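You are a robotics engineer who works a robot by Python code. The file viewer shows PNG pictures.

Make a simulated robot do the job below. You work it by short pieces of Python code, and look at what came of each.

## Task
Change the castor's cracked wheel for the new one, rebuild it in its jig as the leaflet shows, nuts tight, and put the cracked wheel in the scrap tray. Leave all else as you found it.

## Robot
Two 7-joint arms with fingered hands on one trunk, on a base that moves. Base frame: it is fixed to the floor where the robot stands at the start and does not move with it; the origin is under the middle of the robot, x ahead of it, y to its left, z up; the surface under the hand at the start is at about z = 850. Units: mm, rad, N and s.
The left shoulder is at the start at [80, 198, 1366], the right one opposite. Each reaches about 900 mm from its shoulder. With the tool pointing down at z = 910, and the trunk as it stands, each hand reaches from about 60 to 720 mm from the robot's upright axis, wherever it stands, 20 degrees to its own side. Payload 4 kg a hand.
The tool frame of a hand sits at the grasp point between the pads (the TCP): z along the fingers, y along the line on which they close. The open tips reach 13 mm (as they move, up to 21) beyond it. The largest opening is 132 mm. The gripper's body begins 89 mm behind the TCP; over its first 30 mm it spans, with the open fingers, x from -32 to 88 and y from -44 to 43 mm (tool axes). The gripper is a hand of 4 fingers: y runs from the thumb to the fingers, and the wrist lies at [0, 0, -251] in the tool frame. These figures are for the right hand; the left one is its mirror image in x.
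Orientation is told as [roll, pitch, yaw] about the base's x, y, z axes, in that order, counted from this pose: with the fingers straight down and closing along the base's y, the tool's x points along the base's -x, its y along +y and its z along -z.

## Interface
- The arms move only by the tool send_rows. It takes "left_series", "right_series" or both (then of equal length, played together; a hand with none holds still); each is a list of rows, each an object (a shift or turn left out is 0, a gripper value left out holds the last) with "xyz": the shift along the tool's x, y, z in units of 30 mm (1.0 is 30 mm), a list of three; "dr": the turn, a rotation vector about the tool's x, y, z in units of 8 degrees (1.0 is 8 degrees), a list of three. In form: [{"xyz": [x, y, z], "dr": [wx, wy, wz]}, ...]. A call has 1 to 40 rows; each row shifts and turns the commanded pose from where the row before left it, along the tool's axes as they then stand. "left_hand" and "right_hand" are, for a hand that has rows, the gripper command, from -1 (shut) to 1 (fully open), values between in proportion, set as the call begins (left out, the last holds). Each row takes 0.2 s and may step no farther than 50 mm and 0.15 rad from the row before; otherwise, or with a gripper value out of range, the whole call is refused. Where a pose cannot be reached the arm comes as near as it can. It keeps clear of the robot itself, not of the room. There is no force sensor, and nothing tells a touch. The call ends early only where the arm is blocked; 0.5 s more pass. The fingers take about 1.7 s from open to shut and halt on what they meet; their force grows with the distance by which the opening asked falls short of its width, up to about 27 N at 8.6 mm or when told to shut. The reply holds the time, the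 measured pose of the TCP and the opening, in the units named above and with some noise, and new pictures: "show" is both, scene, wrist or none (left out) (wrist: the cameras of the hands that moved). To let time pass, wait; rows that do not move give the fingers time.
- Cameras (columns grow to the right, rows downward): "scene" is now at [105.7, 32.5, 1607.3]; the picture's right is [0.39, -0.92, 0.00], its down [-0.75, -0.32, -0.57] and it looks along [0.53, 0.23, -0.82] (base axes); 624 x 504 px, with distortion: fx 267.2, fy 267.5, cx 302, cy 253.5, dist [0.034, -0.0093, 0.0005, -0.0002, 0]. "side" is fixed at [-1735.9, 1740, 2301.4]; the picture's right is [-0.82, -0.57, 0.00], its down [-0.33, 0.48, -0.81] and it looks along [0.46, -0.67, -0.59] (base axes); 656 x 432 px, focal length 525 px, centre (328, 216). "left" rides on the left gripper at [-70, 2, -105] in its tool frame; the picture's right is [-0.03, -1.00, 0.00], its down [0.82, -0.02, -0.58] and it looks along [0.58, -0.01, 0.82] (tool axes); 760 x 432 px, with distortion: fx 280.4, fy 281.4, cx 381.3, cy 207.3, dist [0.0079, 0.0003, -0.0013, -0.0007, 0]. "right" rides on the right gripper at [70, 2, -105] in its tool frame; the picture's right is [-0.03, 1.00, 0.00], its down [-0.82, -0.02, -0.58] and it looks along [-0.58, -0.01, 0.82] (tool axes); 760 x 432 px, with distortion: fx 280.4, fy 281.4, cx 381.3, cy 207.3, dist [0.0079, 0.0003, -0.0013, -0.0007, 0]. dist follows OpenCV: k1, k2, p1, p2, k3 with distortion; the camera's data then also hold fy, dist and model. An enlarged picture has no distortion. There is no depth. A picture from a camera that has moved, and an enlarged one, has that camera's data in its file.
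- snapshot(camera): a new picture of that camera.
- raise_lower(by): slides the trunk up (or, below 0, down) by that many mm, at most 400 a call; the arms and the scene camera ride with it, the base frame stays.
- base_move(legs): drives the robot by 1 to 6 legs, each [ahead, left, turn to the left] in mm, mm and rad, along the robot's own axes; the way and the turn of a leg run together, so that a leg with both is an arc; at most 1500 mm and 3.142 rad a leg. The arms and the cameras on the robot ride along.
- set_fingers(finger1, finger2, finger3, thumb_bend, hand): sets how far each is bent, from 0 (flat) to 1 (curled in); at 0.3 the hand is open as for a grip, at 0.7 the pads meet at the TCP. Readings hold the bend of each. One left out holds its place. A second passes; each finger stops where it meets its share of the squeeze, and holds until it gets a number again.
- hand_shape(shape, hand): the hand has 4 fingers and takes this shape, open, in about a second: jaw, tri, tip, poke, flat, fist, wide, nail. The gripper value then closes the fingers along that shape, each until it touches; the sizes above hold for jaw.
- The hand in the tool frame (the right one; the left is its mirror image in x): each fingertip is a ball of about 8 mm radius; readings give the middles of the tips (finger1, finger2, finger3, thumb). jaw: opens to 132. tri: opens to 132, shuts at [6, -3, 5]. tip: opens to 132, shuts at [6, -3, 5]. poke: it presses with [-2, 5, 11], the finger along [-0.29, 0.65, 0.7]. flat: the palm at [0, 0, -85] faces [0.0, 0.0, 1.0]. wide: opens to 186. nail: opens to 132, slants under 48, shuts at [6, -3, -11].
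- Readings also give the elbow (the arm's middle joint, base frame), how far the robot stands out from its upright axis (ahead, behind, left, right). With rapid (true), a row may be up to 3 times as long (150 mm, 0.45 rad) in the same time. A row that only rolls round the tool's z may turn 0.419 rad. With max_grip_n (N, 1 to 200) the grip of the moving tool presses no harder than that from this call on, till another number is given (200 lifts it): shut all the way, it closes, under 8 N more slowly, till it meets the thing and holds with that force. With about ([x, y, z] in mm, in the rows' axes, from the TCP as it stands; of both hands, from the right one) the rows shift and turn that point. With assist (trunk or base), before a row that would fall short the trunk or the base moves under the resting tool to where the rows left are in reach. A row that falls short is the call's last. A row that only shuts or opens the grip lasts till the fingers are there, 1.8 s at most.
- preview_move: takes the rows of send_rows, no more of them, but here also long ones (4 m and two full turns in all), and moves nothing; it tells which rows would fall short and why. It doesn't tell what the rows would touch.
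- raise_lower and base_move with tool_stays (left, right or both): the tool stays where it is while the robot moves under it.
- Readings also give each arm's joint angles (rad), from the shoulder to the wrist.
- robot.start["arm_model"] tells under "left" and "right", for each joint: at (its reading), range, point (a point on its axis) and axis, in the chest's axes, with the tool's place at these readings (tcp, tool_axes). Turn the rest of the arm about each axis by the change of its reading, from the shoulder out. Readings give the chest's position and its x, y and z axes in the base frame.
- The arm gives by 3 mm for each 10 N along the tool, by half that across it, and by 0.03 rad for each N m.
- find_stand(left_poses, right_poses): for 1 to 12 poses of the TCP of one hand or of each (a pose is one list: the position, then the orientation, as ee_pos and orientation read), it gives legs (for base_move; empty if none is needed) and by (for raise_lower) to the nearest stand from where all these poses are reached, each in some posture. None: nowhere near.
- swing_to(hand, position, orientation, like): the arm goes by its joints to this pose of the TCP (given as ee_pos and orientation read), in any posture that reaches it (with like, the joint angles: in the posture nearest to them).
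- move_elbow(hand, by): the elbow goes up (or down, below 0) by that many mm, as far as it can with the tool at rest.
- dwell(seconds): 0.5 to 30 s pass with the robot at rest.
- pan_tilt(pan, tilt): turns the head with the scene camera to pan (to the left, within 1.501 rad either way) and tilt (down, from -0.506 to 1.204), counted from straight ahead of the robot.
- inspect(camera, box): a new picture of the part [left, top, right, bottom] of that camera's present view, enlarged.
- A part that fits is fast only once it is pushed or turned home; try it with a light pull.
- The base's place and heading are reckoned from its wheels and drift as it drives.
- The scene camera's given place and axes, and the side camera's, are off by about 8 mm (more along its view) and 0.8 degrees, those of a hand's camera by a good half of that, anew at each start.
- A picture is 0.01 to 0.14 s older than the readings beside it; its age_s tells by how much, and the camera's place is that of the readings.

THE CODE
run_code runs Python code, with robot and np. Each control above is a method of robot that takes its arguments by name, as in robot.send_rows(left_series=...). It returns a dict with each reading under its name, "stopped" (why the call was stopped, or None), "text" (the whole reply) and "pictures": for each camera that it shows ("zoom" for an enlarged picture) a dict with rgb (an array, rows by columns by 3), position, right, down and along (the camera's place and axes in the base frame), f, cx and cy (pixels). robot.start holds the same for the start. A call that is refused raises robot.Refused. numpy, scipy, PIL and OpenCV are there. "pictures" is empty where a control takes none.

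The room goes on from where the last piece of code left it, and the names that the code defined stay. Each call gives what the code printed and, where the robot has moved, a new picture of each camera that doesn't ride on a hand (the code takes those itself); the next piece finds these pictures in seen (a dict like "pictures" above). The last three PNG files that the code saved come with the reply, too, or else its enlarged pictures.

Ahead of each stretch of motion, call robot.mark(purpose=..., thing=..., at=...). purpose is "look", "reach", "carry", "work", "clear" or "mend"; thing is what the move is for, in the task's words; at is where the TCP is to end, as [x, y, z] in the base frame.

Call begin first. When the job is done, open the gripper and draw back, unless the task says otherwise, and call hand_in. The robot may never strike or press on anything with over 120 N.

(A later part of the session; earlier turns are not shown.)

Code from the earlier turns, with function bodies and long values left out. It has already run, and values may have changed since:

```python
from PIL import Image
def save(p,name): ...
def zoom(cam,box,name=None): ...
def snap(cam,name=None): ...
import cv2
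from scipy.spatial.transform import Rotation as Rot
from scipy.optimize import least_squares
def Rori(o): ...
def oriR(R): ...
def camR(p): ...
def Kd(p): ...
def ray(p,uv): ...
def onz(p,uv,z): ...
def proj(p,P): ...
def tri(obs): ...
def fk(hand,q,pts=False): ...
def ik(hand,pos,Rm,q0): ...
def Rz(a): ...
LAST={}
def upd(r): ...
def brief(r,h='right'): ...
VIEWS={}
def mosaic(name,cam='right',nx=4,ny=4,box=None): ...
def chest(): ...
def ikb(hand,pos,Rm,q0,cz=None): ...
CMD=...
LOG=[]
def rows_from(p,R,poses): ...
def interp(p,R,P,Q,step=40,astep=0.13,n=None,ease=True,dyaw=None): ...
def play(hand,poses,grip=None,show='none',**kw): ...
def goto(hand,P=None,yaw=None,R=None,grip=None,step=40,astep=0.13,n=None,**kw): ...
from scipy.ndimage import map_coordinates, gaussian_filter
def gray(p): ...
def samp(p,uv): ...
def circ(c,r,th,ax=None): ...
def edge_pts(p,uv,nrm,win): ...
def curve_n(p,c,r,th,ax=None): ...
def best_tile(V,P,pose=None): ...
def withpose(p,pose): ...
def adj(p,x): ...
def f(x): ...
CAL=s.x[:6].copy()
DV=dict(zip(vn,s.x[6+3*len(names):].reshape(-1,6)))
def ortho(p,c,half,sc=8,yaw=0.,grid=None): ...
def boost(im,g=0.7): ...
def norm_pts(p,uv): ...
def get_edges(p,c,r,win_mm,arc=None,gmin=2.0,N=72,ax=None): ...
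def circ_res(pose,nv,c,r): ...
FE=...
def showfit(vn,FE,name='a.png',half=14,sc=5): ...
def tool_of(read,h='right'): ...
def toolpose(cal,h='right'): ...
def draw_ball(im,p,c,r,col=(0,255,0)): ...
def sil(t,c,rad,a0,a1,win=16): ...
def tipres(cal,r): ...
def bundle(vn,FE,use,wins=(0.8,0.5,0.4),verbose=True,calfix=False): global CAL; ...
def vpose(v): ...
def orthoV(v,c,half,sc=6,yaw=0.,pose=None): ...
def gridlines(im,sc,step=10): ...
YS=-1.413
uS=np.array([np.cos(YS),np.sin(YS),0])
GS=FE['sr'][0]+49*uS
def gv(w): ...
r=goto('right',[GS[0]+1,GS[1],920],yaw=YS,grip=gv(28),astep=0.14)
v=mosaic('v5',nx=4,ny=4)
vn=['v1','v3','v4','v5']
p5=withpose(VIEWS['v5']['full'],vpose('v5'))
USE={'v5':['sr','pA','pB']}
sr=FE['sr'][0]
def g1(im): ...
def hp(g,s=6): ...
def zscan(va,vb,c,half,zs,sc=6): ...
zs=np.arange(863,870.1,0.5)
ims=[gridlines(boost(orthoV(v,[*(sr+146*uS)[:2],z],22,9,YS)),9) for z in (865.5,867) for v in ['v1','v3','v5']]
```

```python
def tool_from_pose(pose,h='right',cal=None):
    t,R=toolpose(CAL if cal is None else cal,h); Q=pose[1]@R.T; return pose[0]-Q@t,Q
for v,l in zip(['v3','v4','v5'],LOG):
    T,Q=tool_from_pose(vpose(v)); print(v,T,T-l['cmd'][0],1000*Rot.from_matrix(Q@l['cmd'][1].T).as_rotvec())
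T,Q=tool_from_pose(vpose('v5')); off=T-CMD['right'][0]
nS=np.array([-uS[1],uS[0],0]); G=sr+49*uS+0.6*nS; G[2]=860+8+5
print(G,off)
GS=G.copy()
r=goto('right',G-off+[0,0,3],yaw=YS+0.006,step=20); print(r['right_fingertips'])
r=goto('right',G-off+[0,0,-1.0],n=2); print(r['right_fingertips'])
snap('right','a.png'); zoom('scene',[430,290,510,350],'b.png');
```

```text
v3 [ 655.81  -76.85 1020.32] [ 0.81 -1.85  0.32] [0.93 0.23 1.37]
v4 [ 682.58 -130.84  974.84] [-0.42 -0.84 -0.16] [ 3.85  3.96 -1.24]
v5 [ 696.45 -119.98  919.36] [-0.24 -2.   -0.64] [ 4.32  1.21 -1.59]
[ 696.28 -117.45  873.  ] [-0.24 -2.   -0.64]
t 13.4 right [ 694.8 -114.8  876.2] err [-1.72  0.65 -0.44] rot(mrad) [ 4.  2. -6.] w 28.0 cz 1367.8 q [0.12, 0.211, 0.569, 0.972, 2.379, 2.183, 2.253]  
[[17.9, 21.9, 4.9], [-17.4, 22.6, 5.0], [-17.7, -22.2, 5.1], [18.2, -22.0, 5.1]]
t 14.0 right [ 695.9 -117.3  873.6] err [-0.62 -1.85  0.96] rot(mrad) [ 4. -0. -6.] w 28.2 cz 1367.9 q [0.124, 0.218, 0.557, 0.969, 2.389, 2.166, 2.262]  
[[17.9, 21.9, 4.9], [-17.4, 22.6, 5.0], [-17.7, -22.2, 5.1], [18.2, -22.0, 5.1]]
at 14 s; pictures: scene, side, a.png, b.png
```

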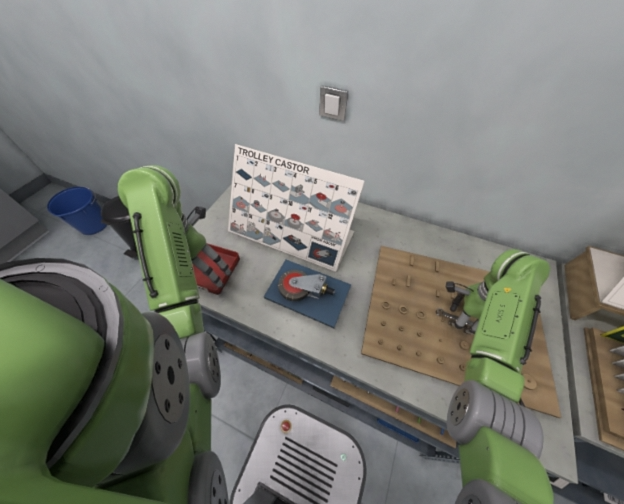

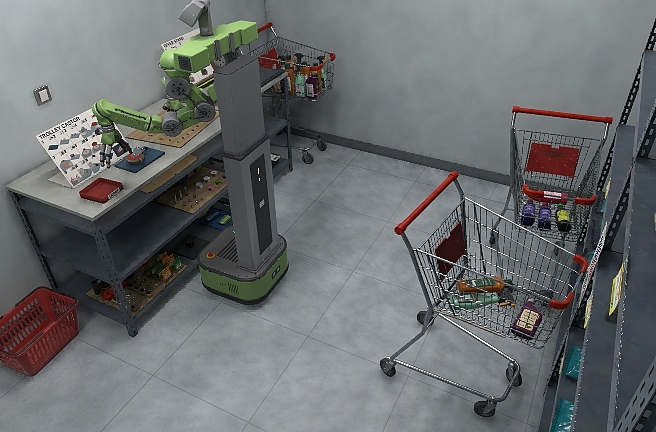

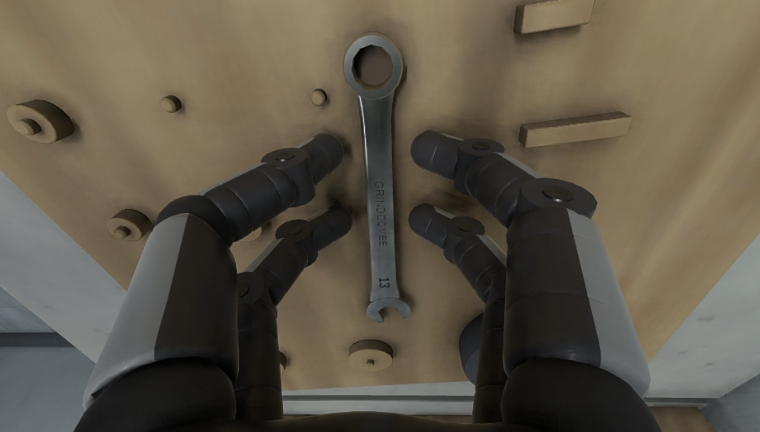

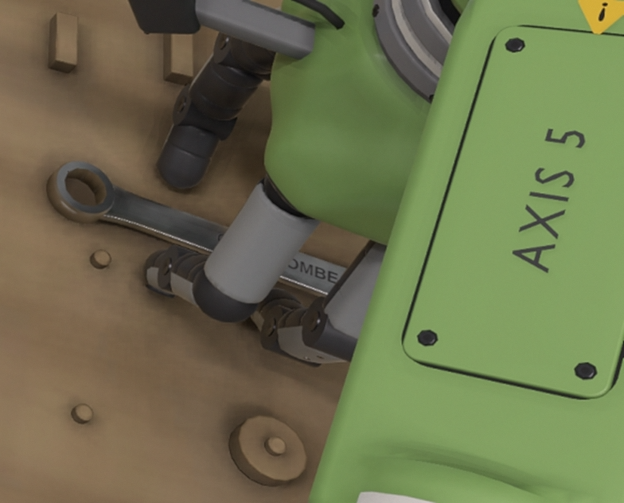

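```python
def boxfor(full,pose,P,half_mm,minw=127):
    q=withpose(full,pose); uv=proj(q,P); H,W=full['rgb'].shape[:2]
    d=(np.array(P)-pose[0])@pose[1][:,2]; hh=max(half_mm*full['f']/d*1.15,minw*H/W/2); hw=hh*W/H
    l=np.clip(uv[0]-hw,0,max(0,W-2*hw)); t=np.clip(uv[1]-hh,0,max(0,H-2*hh))
    return [l,t,min(W,l+2*hw),min(H,t+2*hh)]
def view(name,pts,cam='right',half=14,cal=None):
    full=snap(cam); pose=adj(full,CAL if cal is None else cal); tiles=[]
    for P in pts: tiles.append(zoom(cam,boxfor(full,pose,P,half)))
    VIEWS[name]=dict(full=full,tiles=tiles,read=dict(LAST),cam=cam,cmd=[a.copy() for a in CMD[cam]] if cam in CMD else None); DV[name]=np.zeros(6)
    return VIEWS[name]
def localize(v,names,wins=(1.6,1.0,0.5,0.4),FEs=None):
    FEs=FE if FEs is None else FEs
    for win in wins:
        pose=vpose(v); E=[]
        for n in names:
            t=best_tile(VIEWS[v],FEs[n][0],pose)
            for r_ in FEs[n][1]:
                e=get_edges(t,FEs[n][0],r_,win,arc=FEs[n][2] if len(FEs[n])>2 else None)
                if len(e)>8: E.append((norm_pts(t,e),FEs[n][0],r_,np.linalg.norm(FEs[n][0]-pose[0])/t['f']))
        def f(D):
            ps=adj(VIEWS[v]['full'],CAL+D); res=[D[:3]/0.8,D[3:]/2]
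            for nv,c,r_,mm in E:
                d=circ_res(ps,nv,c,r_)/mm/2; res.append(np.sign(d)*np.sqrt(0.5*np.log1p(d*d/0.5)))
            return np.concatenate(res)
        s=least_squares(f,DV[v]); DV[v]=s.x
    T,Q=tool_from_pose(vpose(v)); c=VIEWS[v]['cmd']
    print(v,'TCP',T,'off',T-c[0],'rot',1000*Rot.from_matrix(Q@c[1].T).as_rotvec(),'DV',DV[v],'cost %.1f/%d'%(s.cost,len(s.fun)))
    return T,Q
view('v6',[FE[n][0] for n in ['sr','pA','pB']]); localize('v6',['sr','pA','pB'])
showfit(['v6'],{n:FE[n] for n in ['sr','pA','pB']},sc=12)
zoom('right',[300,120,460,250],'b.png');
```

```text
v6 TCP [ 696.12 -118.31  873.82] off [-0.4  -2.86  1.18] rot [ 2.05 -3.03 -3.93] DV [ 0.37 -0.33  0.2  -0.33  3.47 -0.49] cost 39.9/286
at 14 s; pictures: a.png, b.png
```

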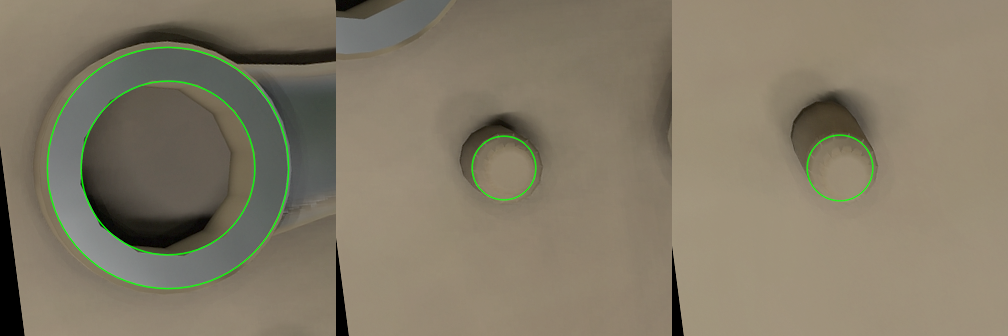

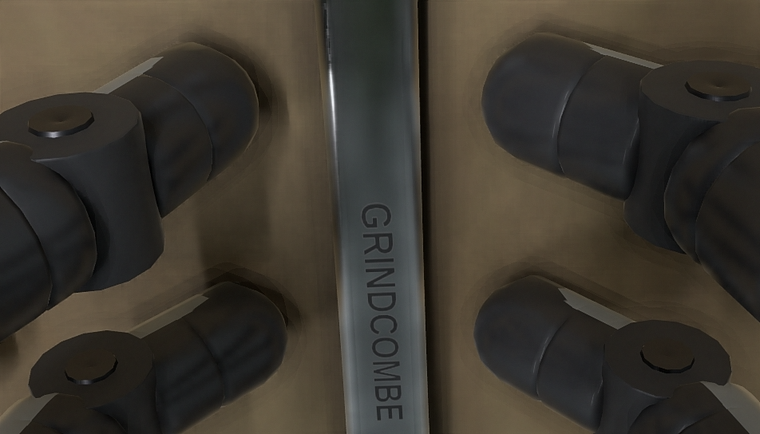

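```python
def hold(hand,n=1,grip=None,**kw):
    p,R=CMD[hand]; return play(hand,[(p.copy(),R.copy())]*n,grip=grip,**kw)
r=hold('right',1,grip=-1); print(r['right_fingertips'],r['right_bend'])
za=zoom('right',[290,110,470,340],'a.png')
robot.mark(purpose='carry',thing='spanner',at=[505,150,925])
r=goto('right',CMD['right'][0]+[0,0,24],n=3); print(r['right_fingertips'],r['right_bend'])
snap('right','b.png'); zoom('scene',[430,280,510,345],'c.png');
```

```text
t 15.7 right [ 696.1 -116.8  876.4] err [-0.42 -1.35  3.76] rot(mrad) [ 3. -2. -5.] w 5.1 cz 1368.3 q [0.124, 0.216, 0.56, 0.972, 2.389, 2.169, 2.258]  
[[18.2, 8.3, 4.5], [-17.0, 8.9, 5.0], [-17.7, -9.2, 3.8], [18.4, -6.4, 3.7]] [0.7, 0.7, 0.7, 0.69]
t 16.8 right [ 696.  -116.4  895.4] err [-0.52 -0.95 -1.24] rot(mrad) [ 4.  2. -5.] w 4.5 cz 1366.7 q [0.122, 0.199, 0.618, 0.981, 2.335, 2.255, 2.208]  
[[17.8, 7.0, 4.2], [-17.0, 8.9, 5.0], [-18.1, -9.3, 4.6], [17.9, -6.2, 3.8]] [0.71, 0.7, 0.7, 0.69]
at 17 s; pictures: scene, side, a.png, b.png, c.png
```

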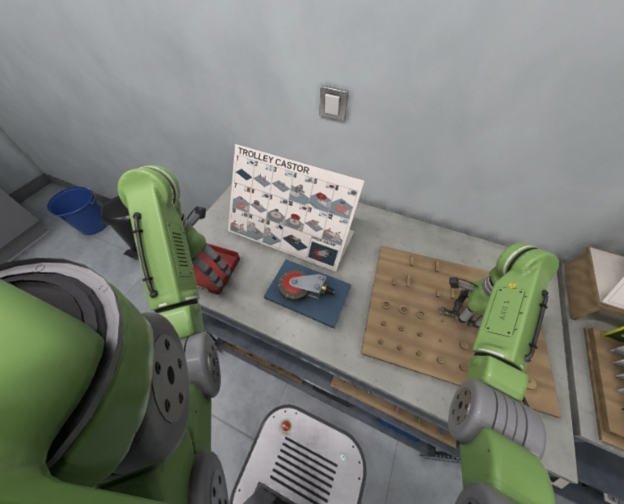

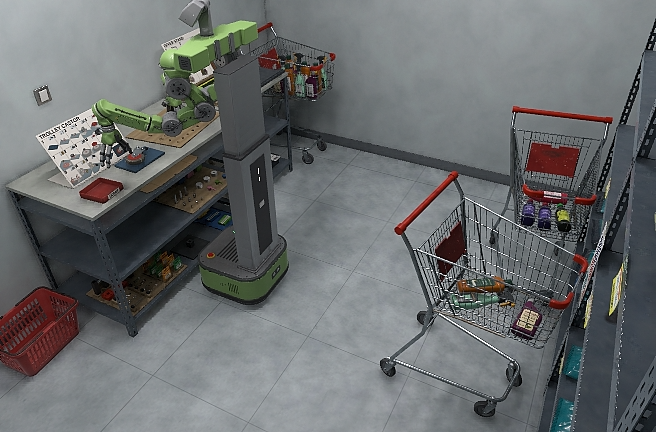

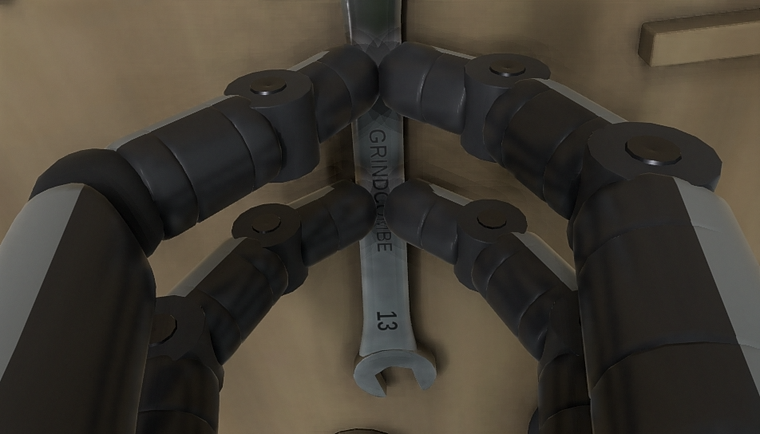

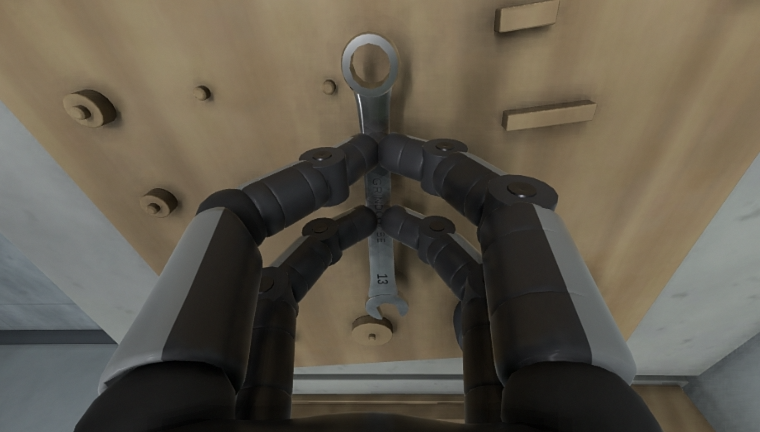

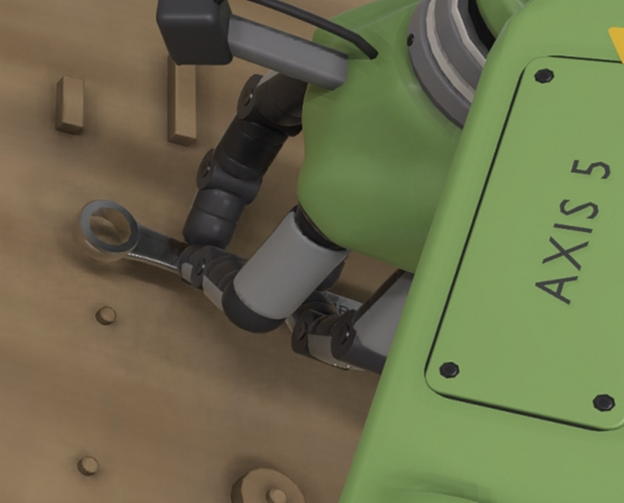

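```python
za=zoom('right',[310,105,450,185]); zb=zoom('right',[315,185,455,265]); zc=zoom('right',[320,270,450,344])
Image.fromarray(boost(za['rgb'],0.55)).save('a.png');Image.fromarray(boost(zb['rgb'],0.55)).save('b.png')
zd=zoom('right',[305,25,435,99])
Image.fromarray(boost(np.vstack([zd['rgb'],zc['rgb']]),0.6)).save('c.png')
```

```text
at 17 s; pictures: a.png, b.png, c.png
```

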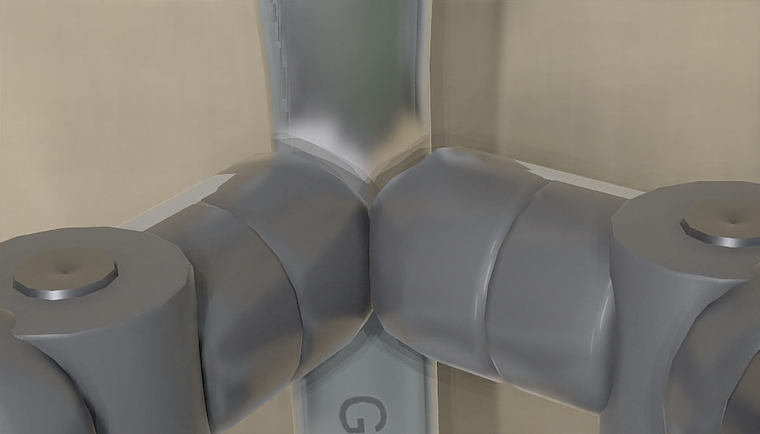

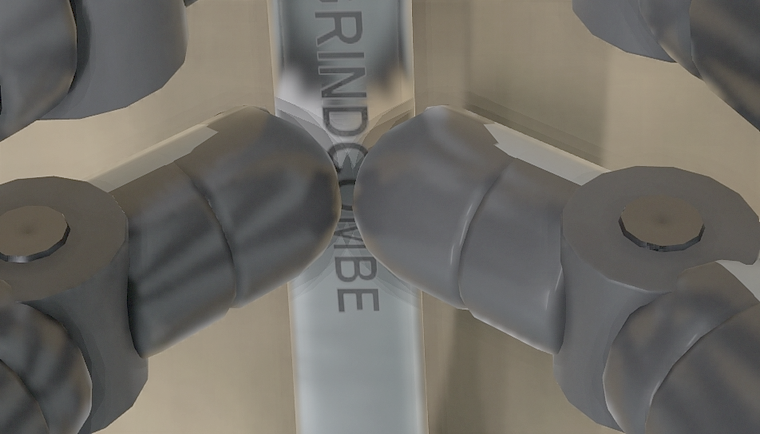

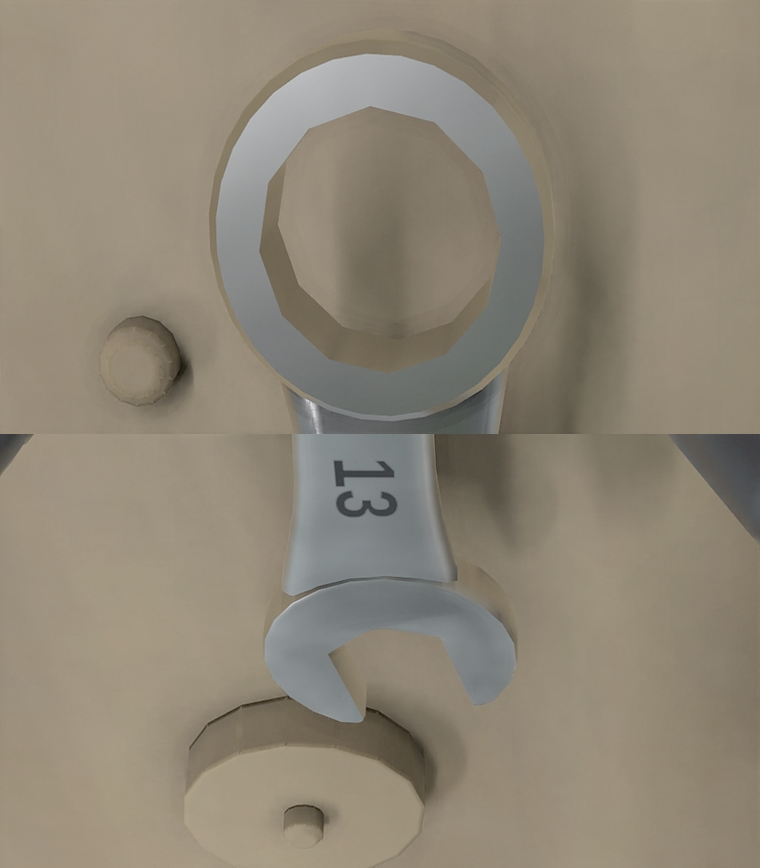

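```python
ringpx=np.array([(370,107),(436,122),(484,174),(501,238),(487,303),(447,353),(389,373),(330,359),(283,317),(260,250),(268,182),(309,128)],float)
k=np.arange(12)*np.pi/6
ringM=np.c_[-7.42*np.cos(k),7.42*np.sin(k),np.zeros(12)]   # spanner frame: u to the open end, n left, z up, origin ring top
jawM=np.array([(157.0,12.8,0),(143.9,9.1,0),(147.7,-3.8,0),(160.7,-0.25,0)]); jawM[:,2]=-1.9
jawpx=np.array([(473,271),(441,203),(328,220),(365,282)],float)
NUTC=np.array([149.9,3.8,-4.5]); JAWA=np.radians(15.4)
SP0=np.array([[-1,0,0],[0,1,0],[0,0,-1.]])
def sp_fit(tr,rpx,tj,jpx):
    qr=withpose(tr,toolpose(CAL)); qj=withpose(tj,toolpose(CAL))
    def f(x):
        R=Rot.from_rotvec(x[3:]).as_matrix()@SP0
        return np.r_[(proj(qr,ringM@R.T+x[:3])-rpx).ravel(),(proj(qj,jawM@R.T+x[:3])-jpx).ravel()]
    s=least_squares(f,[49,0,8,0,0,0]); R=Rot.from_rotvec(s.x[3:]).as_matrix()@SP0
    print('ring',s.x[:3],'rot deg',np.degrees(s.x[3:]),'rms',s.fun.std(),'nut centre in tool',R@NUTC+s.x[:3],'sd',np.sqrt(np.diag(np.linalg.inv(s.jac.T@s.jac)))*[1,1,1,57,57,57]*s.fun.std())
    return s.x[:3],R
SPt,SPR=sp_fit(zd,ringpx,zc,jawpx)
```

```text
ring [50.   -1.17  7.34] rot deg [-0.71  0.77  0.07] rms 2.0851878580854377 nut centre in tool [-99.83   2.53  13.82] sd [0.09 0.05 0.55 0.98 0.19 0.05]
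at 17 s; pictures: none, as the robot has not moved
```

```python
t3=best_tile(VIEWS['v3'],[535,250,915],vpose('v3')); save(t3,'a.png')
t1=best_tile(VIEWS['v1'],[552,250,915],vpose('v1')); save(t1,'b.png')
zJ2=zoom('scene',[272,258,346,318],'c.png')
zB2=zoom('scene',[372,290,476,374])
```

```text
at 17 s; pictures: a.png, b.png, c.png
```

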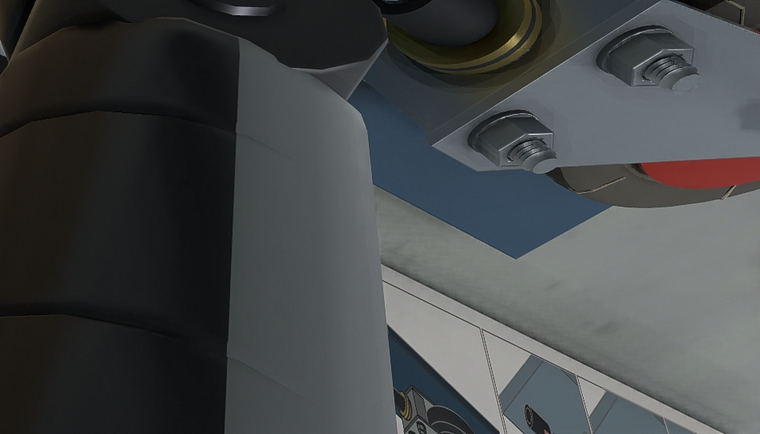

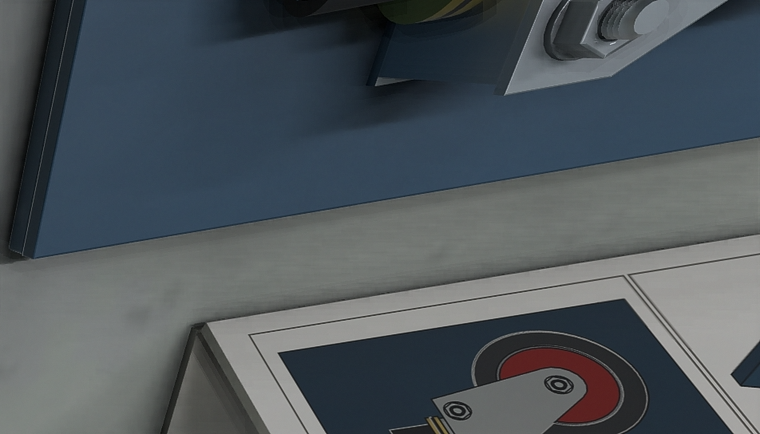

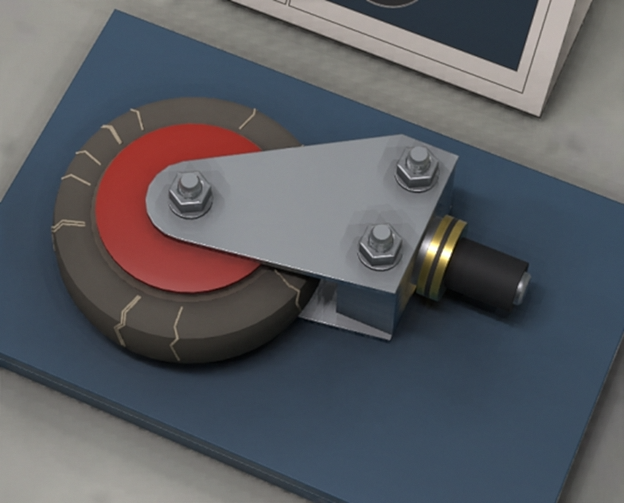

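```python
Ft=tri([(t3,(545,166)),(t1,(650,17))]); print('F top',Ft)
pc=tri([(t3,(432,146)),(t1,(505,95))]); print('plate corner',pc)
pc2=tri([(t3,(478,171)),(t1,(611,77))]); print('plate corner2',pc2)
print('leaflet BR',onz(t1,(208,322),852),'jig corner',onz(t1,(33,258),866),onz(t3,(517,259),866))
print('N top',onz(t3,(684,83),Ft[0][2]))
print('scene raw',onz(zJ2,[(190,180),(382,232),(419,154)],Ft[0][2]))
im=zB2['rgb'].copy()
for n in ['r1','r2','r3','pA','pB','mid']:
    u=proj(zB2,FE[n][0]); print(n,u); cv2.circle(im,tuple(int(a) for a in u),2,(255,0,0),-1)
Image.fromarray(im).save('a.png')
```

```text
F top (array([578.39, 267.08, 919.47]), array([0.03, 0.03]))
plate corner (array([592.46, 258.19, 905.63]), array([0.13, 0.13]))
plate corner2 (array([589.45, 279.52, 905.74]), array([0.25, 0.25]))
leaflet BR [652.41 254.32 852.  ] jig corner [631.12 187.75 866.  ] [599.63 412.57 866.  ]
N top [545.06 262.13 919.47]
scene raw [[513.83 321.97 919.47]
 [532.02 254.7  919.47]
 [565.75 259.34 919.47]]
r1 [83.2  60.37]
r2 [183.85  87.6 ]
r3 [286.68 115.48]
pA [411.52 150.99]
pB [398.41 263.54]
mid [537.5 288.4]
at 17 s; pictures: a.png
```

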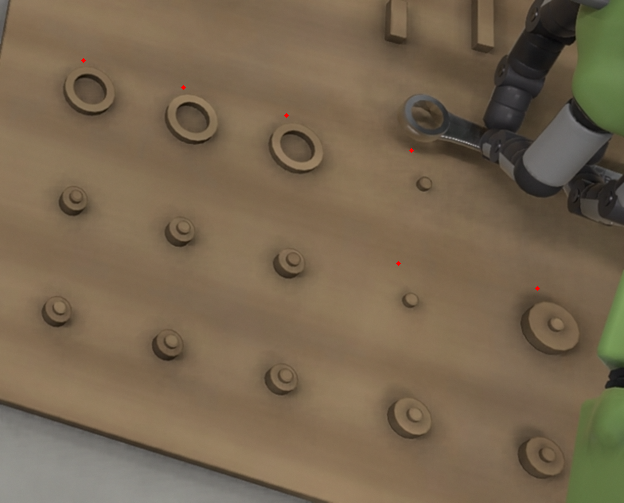

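```python
sob=[(zB2,(90,89),FE['r1'][0]),(zB2,(192,117),FE['r2'][0]),(zB2,(297,147),FE['r3'][0]),(zB2,(425,183),FE['pA'][0]),(zB2,(411,299),FE['pB'][0]),(zB2,(556,324),FE['midpeg'][0]),
(zJ2,(419,154),Ft[0]),(zJ2,(459,156),pc[0]),(zJ2,(402,135),pc2[0]),(zJ2,(382,232),onz(t3,(684,83),Ft[0][2]))]
def f(x): return np.r_[np.concatenate([proj(withpose(t,adj(t,x)),P)-uv for t,uv,P in sob])/1.5,x[:3]/10,x[3:]/14]
s=least_squares(f,np.zeros(6)); CALS=s.x; print(CALS,s.fun)
def scn(p): return withpose(p,adj(p,CALS))
B=onz(scn(zJ2),[(190,180),(382,232),(419,154)],919.5); print(B,np.linalg.norm(B[1]-B[2]),np.linalg.norm(B[0]-B[1]),np.linalg.norm(B[0]-B[2]))
BOLT=dict(zip('ANF',B))
print('pegs',onz(scn(zB2),[(76,196),(184,227),(294,259),(59,307),(171,341),(286,375),(415,415),(547,454)],871))
Image.fromarray(gridlines(boost(ortho(scn(zJ2),[545,300,913.5],70,8)),8)).save('a.png')
print('leaflet',onz(scn(zJ2),(541,117),852))
```

```text
[ 5.28 -8.28 10.03  4.5  -6.32 -1.77] [-0.08  0.31  0.19  0.45  0.02 -0.27 -0.42  0.28  0.02  0.03  0.23 -0.45 -0.03 -0.03 -0.7   0.24  0.26 -0.09  0.5  -0.38  0.53 -0.83  1.    0.32 -0.45 -0.13]
[[526.41 329.33 919.5 ]
 [544.72 262.23 919.5 ]
 [578.37 267.05 919.5 ]] 33.99426894948274 69.56024362687741 81.1156085001803
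pegs [[ 568.77   55.36  871.  ]
 [ 581.72    7.06  871.  ]
 [ 594.41  -41.05  871.  ]
 [ 515.74   41.5   871.  ]
 [ 528.48   -6.74  871.  ]
 [ 541.62  -54.93  871.  ]
 [ 555.2  -107.85  871.  ]
 [ 569.52 -160.27  871.  ]]
leaflet [654.6  251.87 852.  ]
at 17 s; pictures: a.png
```

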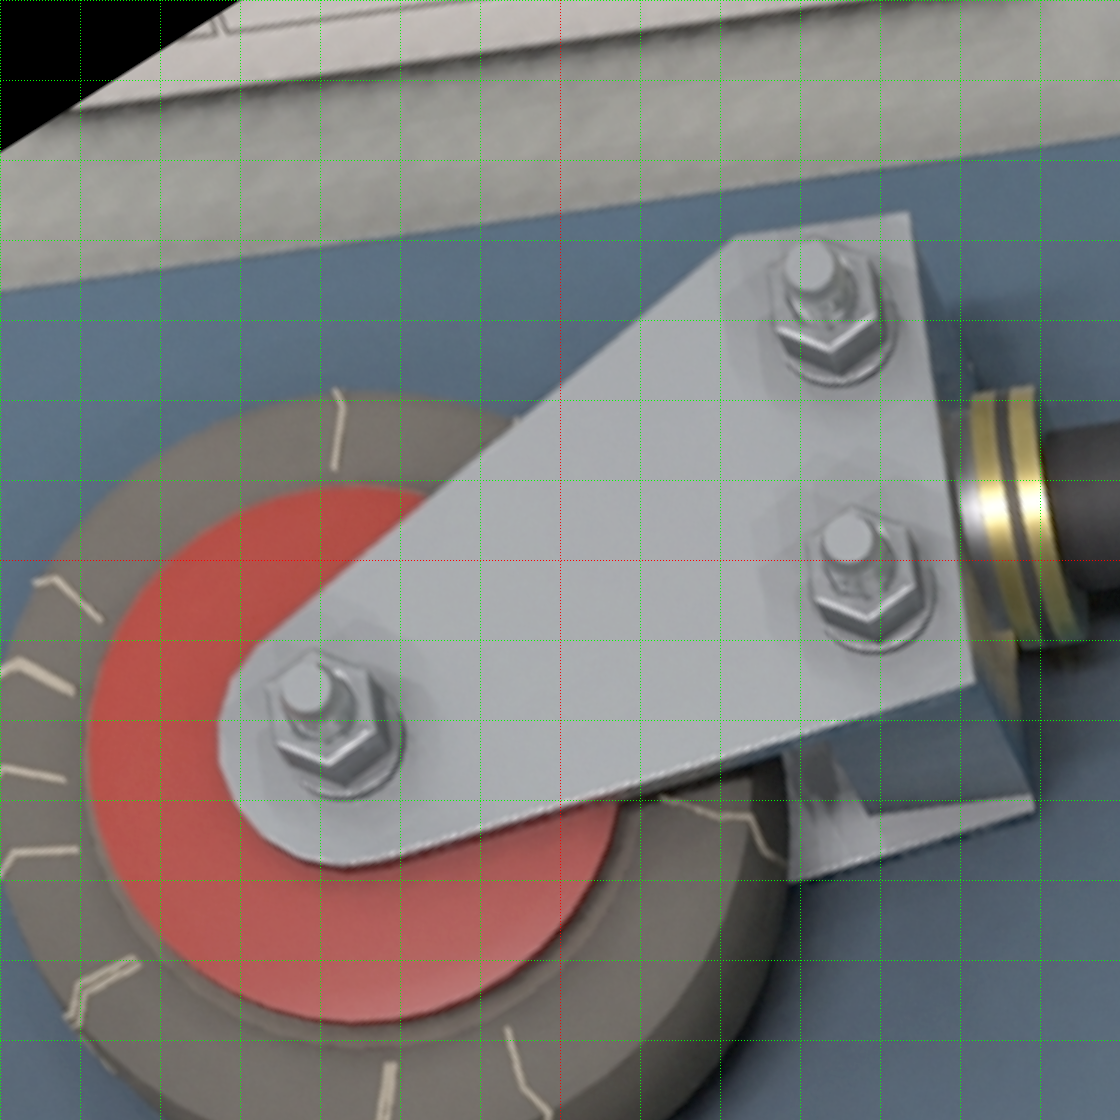

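```python
from scipy.special import comb
def yaw_of(R): return oriR(R)[2]
def curve(hand,ctrl,yaw=None,dyaw=None,R=None,step=40,astep=0.14,a0=0.0,a1=1.0):
    """Bezier through control points from the commanded pose; the turn runs from fraction a0 to a1 of the way."""
    p,R0_=CMD[hand]; C=np.array([p]+[np.array(c,float) for c in ctrl]); m=len(C)-1
    t=np.linspace(0,1,400); Bz=sum(comb(m,i)*((t**i)*((1-t)**(m-i)))[:,None]*C[i] for i in range(m+1))
    s=np.r_[0,np.cumsum(np.linalg.norm(np.diff(Bz,axis=0),axis=1))]; u=s/max(s[-1],1e-9) if s[-1]>1e-6 else t
    if dyaw is None: dyaw=0. if yaw is None else ((yaw-yaw_of(R0_)+np.pi)%(2*np.pi)-np.pi)
    Rend=Rz(dyaw)@R0_ if R is None else R
    if R is None and yaw is not None: Rend=Rori([0,0,yaw])
    rest=Rot.from_matrix((Rz(dyaw)@R0_).T@Rend).as_rotvec()
    w=np.clip((u-a0)/(a1-a0),0,1); ang=(abs(dyaw)+np.linalg.norm(rest))*w
    cost=np.r_[0,np.cumsum(np.maximum(np.diff(s)/step,np.diff(ang)/astep))]
    n=max(1,int(np.ceil(cost[-1]))); ww=np.ones(n)
    if n>=3: ww=np.r_[0.5,np.ones(n-1),0.5]
    cs=np.cumsum(ww)/ww.sum()*cost[-1]; out=[]
    for c in cs:
        P=np.array([np.interp(c,cost,Bz[:,k]) for k in range(3)]); wi=np.interp(c,cost,w)
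        out.append((P,Rz(dyaw*wi)@R0_@Rot.from_rotvec(rest*wi).as_matrix()))
    out[-1]=(C[-1].copy(),Rend)
    return out
NUTT=SPR@NUTC+SPt; ZN=910.9
OFF=np.array([-0.3,-2,-0.6])
def sp_pose(nut,jdir,back=0,dz=0,side=0):
    Q=Rori([0,0,jdir-JAWA]); d=np.array([np.cos(jdir),np.sin(jdir),0]); n=np.array([-d[1],d[0],0])
    return np.array([*BOLT[nut][:2],ZN+dz])-back*d+side*n-Q@NUTT-OFF,Q
jd=np.radians(68.2); P,Q=sp_pose('F',jd,back=27,dz=14)
robot.mark(purpose='carry',thing='spanner to the far nut',at=P.tolist())
ps=curve('right',[CMD['right'][0]+[0,0,70],P+[10,-60,40],P],yaw=jd-JAWA,a0=0.05,a1=0.92)
print(len(ps),robot.preview_move(right_series=rows_from(*CMD['right'],ps))['text'])
r=play('right',ps); print(r['right_fingertips'])
snap('right','a.png'); zoom('right',[310,255,460,340],'b.png'); zoom('scene',[272,258,366,334],'c.png');
```

```text
19 every row is in reach
right fingertips at the last pose, as now bent (base frame): [[493.0, 152.0, 935.0], [514.0, 181.0, 935.0], [528.0, 171.0, 934.0], [503.0, 144.0, 935.0]]
t 21.2 right [511.  163.1 940. ] err [0.7  0.17 0.68] rot(mrad) [ 4.  1. -1.] w 3.9 cz 1367.7 q [-0.62, -0.22, 1.168, 0.932, 2.238, 2.395, 0.522]  
[[17.8, 7.0, 4.2], [-17.0, 8.9, 5.0], [-18.1, -9.3, 4.6], [17.9, -6.2, 3.8]]
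at 21 s; pictures: scene, side, a.png, b.png, c.png
```

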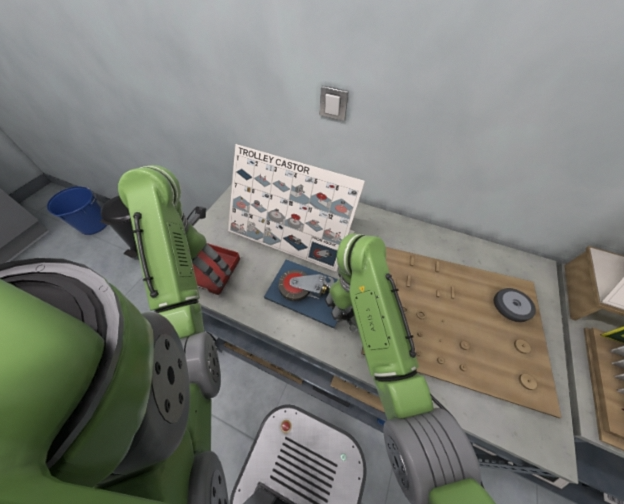

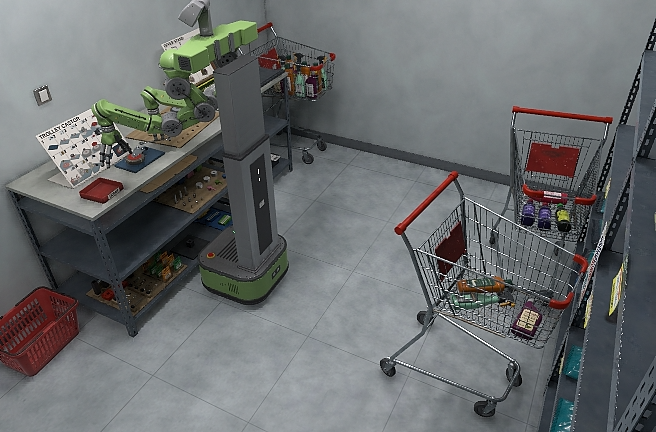

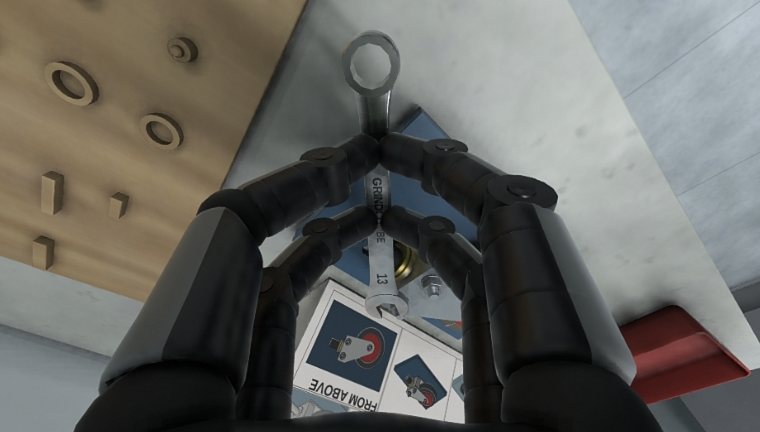

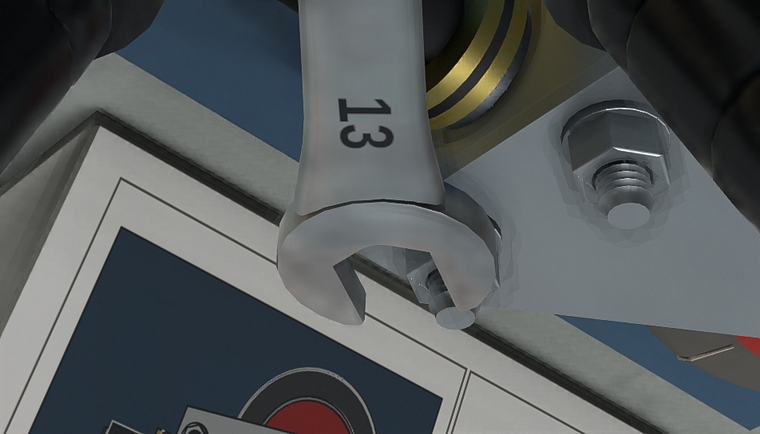

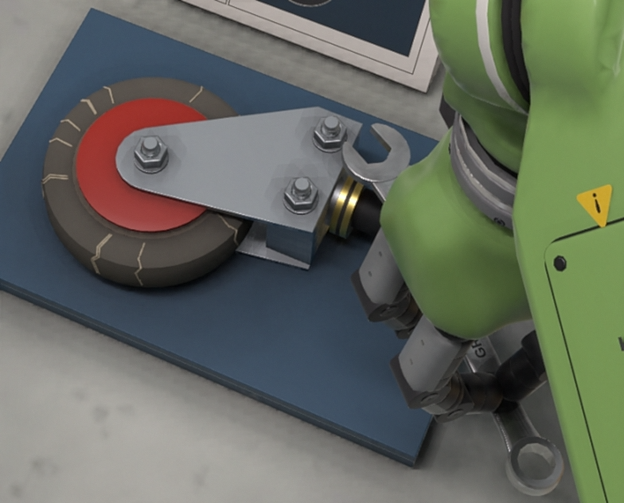

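```python
for n in 'ANF': FE['b'+n]=[BOLT[n].copy(),[3.2]]
view('v7',[FE['r1'][0],FE['r2'][0],BOLT['N']-[0,0,6],BOLT['F']-[0,0,6]])
localize('v7',['r1','r2'])
pose=vpose('v7')
def overlay(t,curves,name=None,col=(0,255,0),g=0.7):
    im=boost(t['rgb'],g).copy()
    for c in curves: cv2.polylines(im,[(proj(t,c)*16).astype(np.int32)],False,col,1,cv2.LINE_AA,4)
    if name: Image.fromarray(im).save(name)
    return im
TH=np.linspace(0,2*np.pi,61)
def hexa(c,a,r=7.5): return circ(c,r,a+np.arange(7)*np.pi/3)
def nutcurves(n,a=np.radians(8.2),zt=913.8):
    b=BOLT[n]; return [circ(b,3.2,TH),hexa([b[0],b[1],zt],a),circ([b[0],b[1],907.3],8,TH)]
T,Q=tool_from_pose(pose)
def jawcurves(T,Q): 
    J=(jawM@SPR.T+SPt)@Q.T+T; return [J]
t=withpose(VIEWS['v7']['tiles'][2],pose)
overlay(t,nutcurves('N')+nutcurves('F')+jawcurves(T,Q),'a.png')
zs_=zoom('scene',[295,262,347,304]); ts=scn(zs_)
overlay(ts,nutcurves('N')+nutcurves('F')+jawcurves(T,Q),'b.png');
```

```text
v7 TCP [512.2  161.42 939.89] off [ 1.9  -1.52  0.57] rot [ 3.38 -2.73 -0.39] DV [-2.23 -0.5   0.53  1.51 -0.28 -0.98] cost 12.7/294
at 21 s; pictures: a.png, b.png
```

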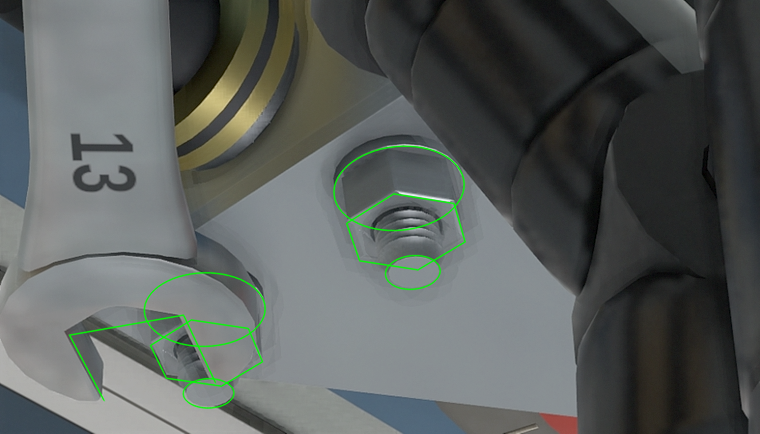

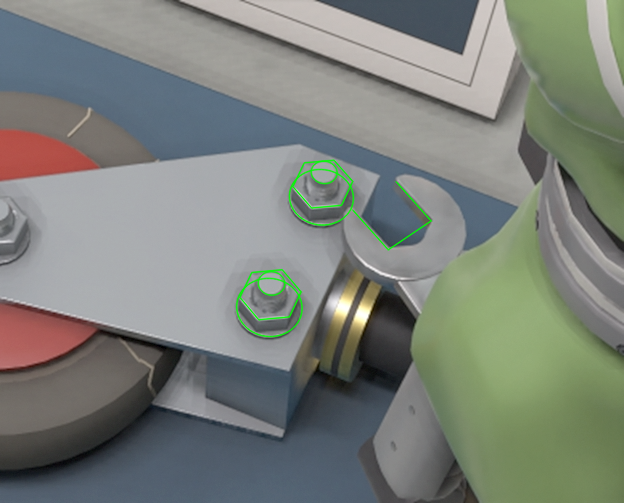

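```python
def set_off(T,Q,pt,hand='right'):
    global OFF
    c=CMD[hand]; OFF=(T+Q@pt)-(c[0]+c[1]@pt); print('OFF',OFF)
set_off(T,Q,NUTT)
FE['bN']=[BOLT['N'].copy(),[3.2]]; FE['bF']=[BOLT['F'].copy(),[3.2]]
robot.mark(purpose='work',thing='spanner onto the far nut',at=sp_pose('F',jd)[0].tolist())
P,Q=sp_pose('F',jd,back=21)
r=goto('right',P,R=Q,n=2)
def look_sp(name,nuts,loc,scene=True,a=None):
    view(name,[FE[n][0] for n in loc if n[0]!='b']+[BOLT[n]-[0,0,6] for n in nuts])
    T,Q=localize(name,loc); pose=vpose(name)
    t=withpose(VIEWS[name]['tiles'][-1],pose)
    cv=sum([nutcurves(n,NA[n]) for n in 'ANF'],[])+jawcurves(T,Q)
    overlay(t,cv,'a.png')
    if scene:
        u=proj(scn(snap('scene')),BOLT[nuts[-1]]); ts=scn(zoom('scene',[u[0]-26,u[1]-18,u[0]+26,u[1]+24])); overlay(ts,cv,'b.png')
    return T,Q
NA={n:np.radians(8.2) for n in 'ANF'}
T,Q=look_sp('v8',['N','F'],['r1','r2','bN','bF']); print(T+Q@NUTT-BOLT['F'])
```

```text
OFF [ 1.97 -1.49  1.  ]
t 22.7 right [511.  168.4 924.1] err [0.74 0.4  0.38] rot(mrad) [ 4.  1. -3.] w 3.9 cz 1367.7 q [-0.627, -0.194, 1.1, 0.942, 2.279, 2.335, 0.571]  
v8 TCP [512.   165.6  922.96] off [ 1.74 -2.4  -0.76] rot [ 3.25  0.78 -2.  ] DV [-1.17 -1.28 -0.57 -0.13 -0.16  2.85] cost 40.0/427
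[ -7.88 -20.48 -10.14]
at 23 s; pictures: scene, side, a.png, b.png
```

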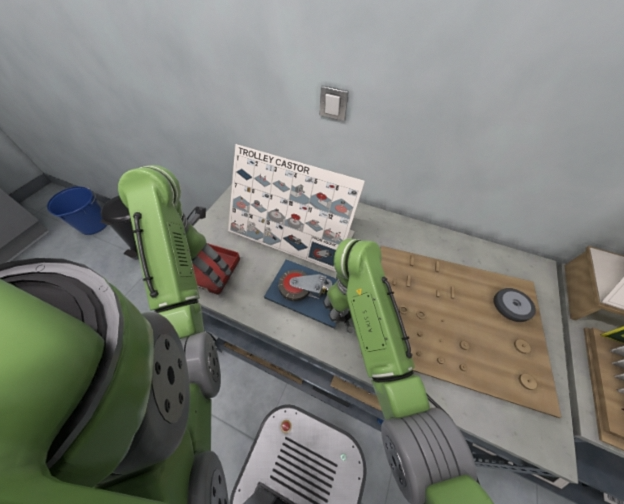

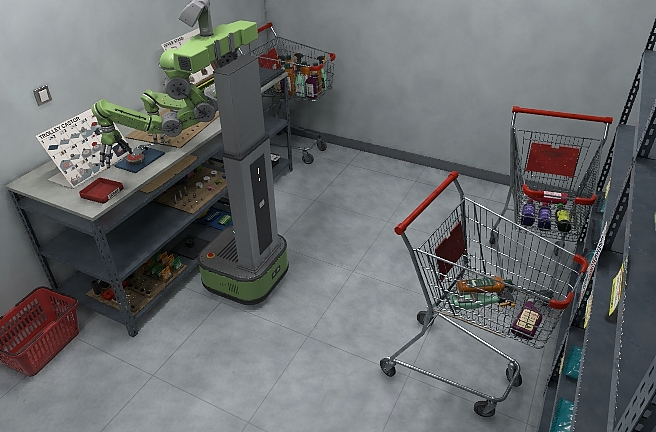

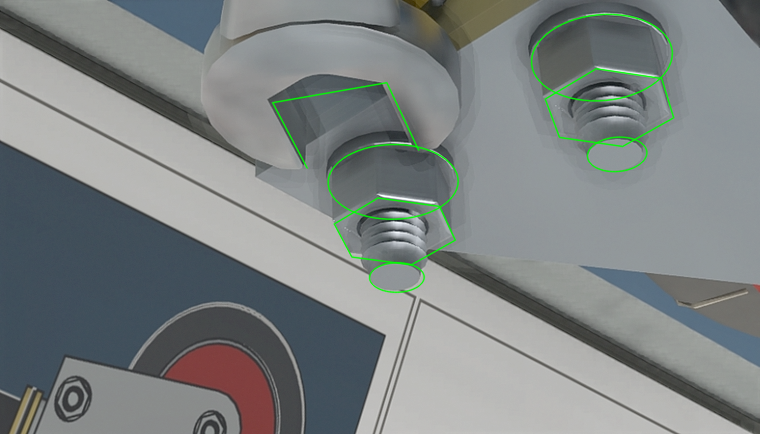

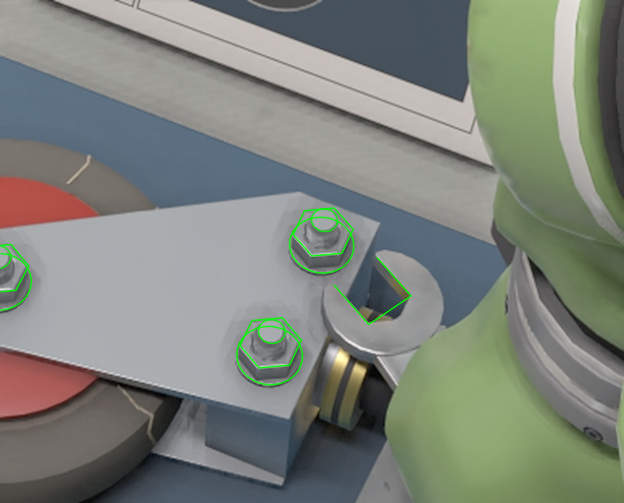

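```python
set_off(T,Q,NUTT); OFF[2]+=0.2
P1,Q=sp_pose('F',jd,back=15); P,Q=sp_pose('F',jd,back=0)
ps=[(P1,Q)]+interp(P1,Q,P,Q,n=4)
r=play('right',ps); print(r['right_fingertips'])
T,Q=look_sp('v9',['N','F'],['r1','r2','bN','bF']); print(T+Q@NUTT-BOLT['F'])
```

```text
OFF [ 1.89 -2.47 -0.54]
t 24.2 right [517.2 187.9 924.1] err [-0.94 -0.58 -0.96] rot(mrad) [ 4.  1. -3.] w 4.1 cz 1367.7 q [-0.648, -0.101, 1.051, 0.89, 2.288, 2.321, 0.6]  
[[17.8, 7.0, 4.2], [-18.0, 7.9, 3.7], [-18.1, -9.3, 4.6], [17.9, -6.2, 3.8]]
v9 TCP [518.92 185.19 924.57] off [ 0.77 -3.28 -0.49] rot [ 1.5  -0.07 -2.25] DV [-1.55 -1.1  -0.76  0.06 -0.33  0.13] cost 43.7/346
[-0.93 -0.92 -8.63]
at 24 s; pictures: scene, side, a.png, b.png
```

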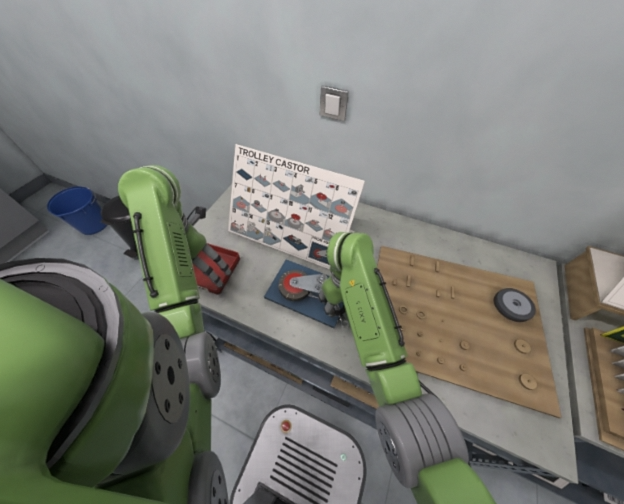

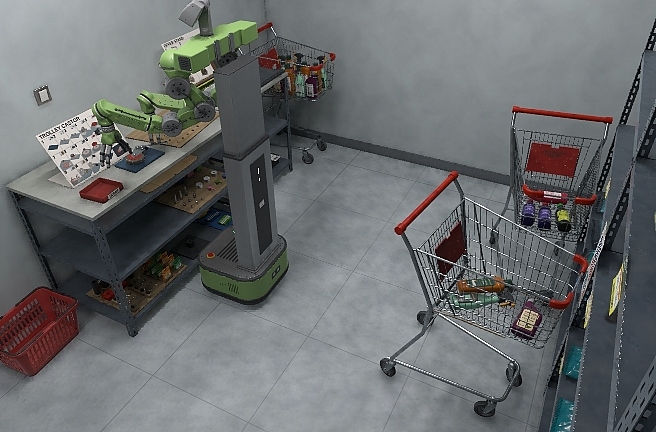

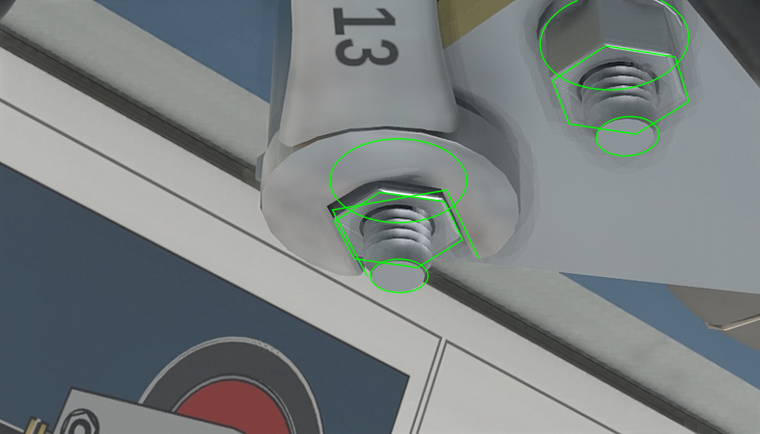

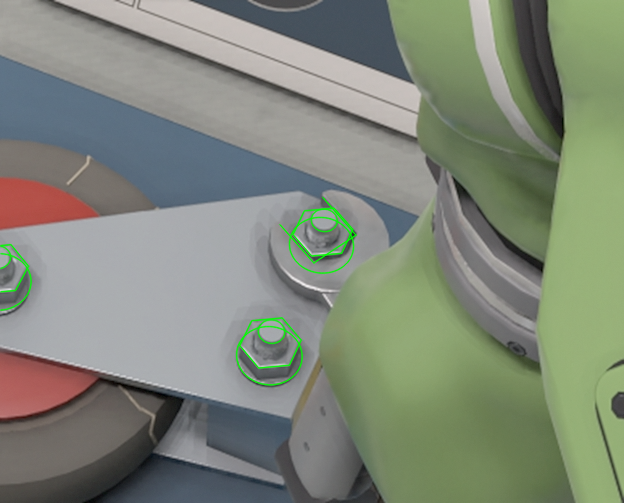

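```python
def turn_about(hand,c,ang,n=None,dz=0,**kw):
    p,R=CMD[hand]; n=n or max(1,int(np.ceil(abs(ang)/np.radians(4))))
    c=np.array([c[0],c[1],0.]); ps=[]
    for i in range(1,n+1):
        A=Rz(ang*i/n); ps.append((c+A@(p-c)+[0,0,dz*i/n],A@R))
    return play(hand,ps,**kw)
PIV=CMD['right'][0]+CMD['right'][1]@NUTT
robot.mark(purpose='work',thing='loosen the far nut',at=(PIV+Rz(0.6)@(CMD['right'][0]-PIV)).tolist())
r=turn_about('right',PIV,np.radians(6),n=3); print(r['right_fingertips'])
T,Q=look_sp('v10',['N','F'],['r1','r2']); print(T+Q@NUTT-BOLT['F'])
```

```text
t 25.0 right [526.  183.1 925.1] err [-0.94  0.28  0.04] rot(mrad) [ 3.  1. -1.] w 4.1 cz 1368.5 q [-0.625, -0.099, 1.063, 0.867, 2.293, 2.311, 0.482]  
[[17.8, 7.0, 4.2], [-18.0, 7.9, 3.7], [-18.1, -9.3, 4.6], [17.9, -6.2, 3.8]]
v10 TCP [527.42 179.46 925.04] off [ 0.49 -3.36 -0.02] rot [-1.32 -0.16 -3.89] DV [-0.9  -1.13  0.16  0.82 -0.21  1.76] cost 8.8/197
[-1.06 -1.1  -8.38]
at 25 s; pictures: scene, side, a.png, b.png
```

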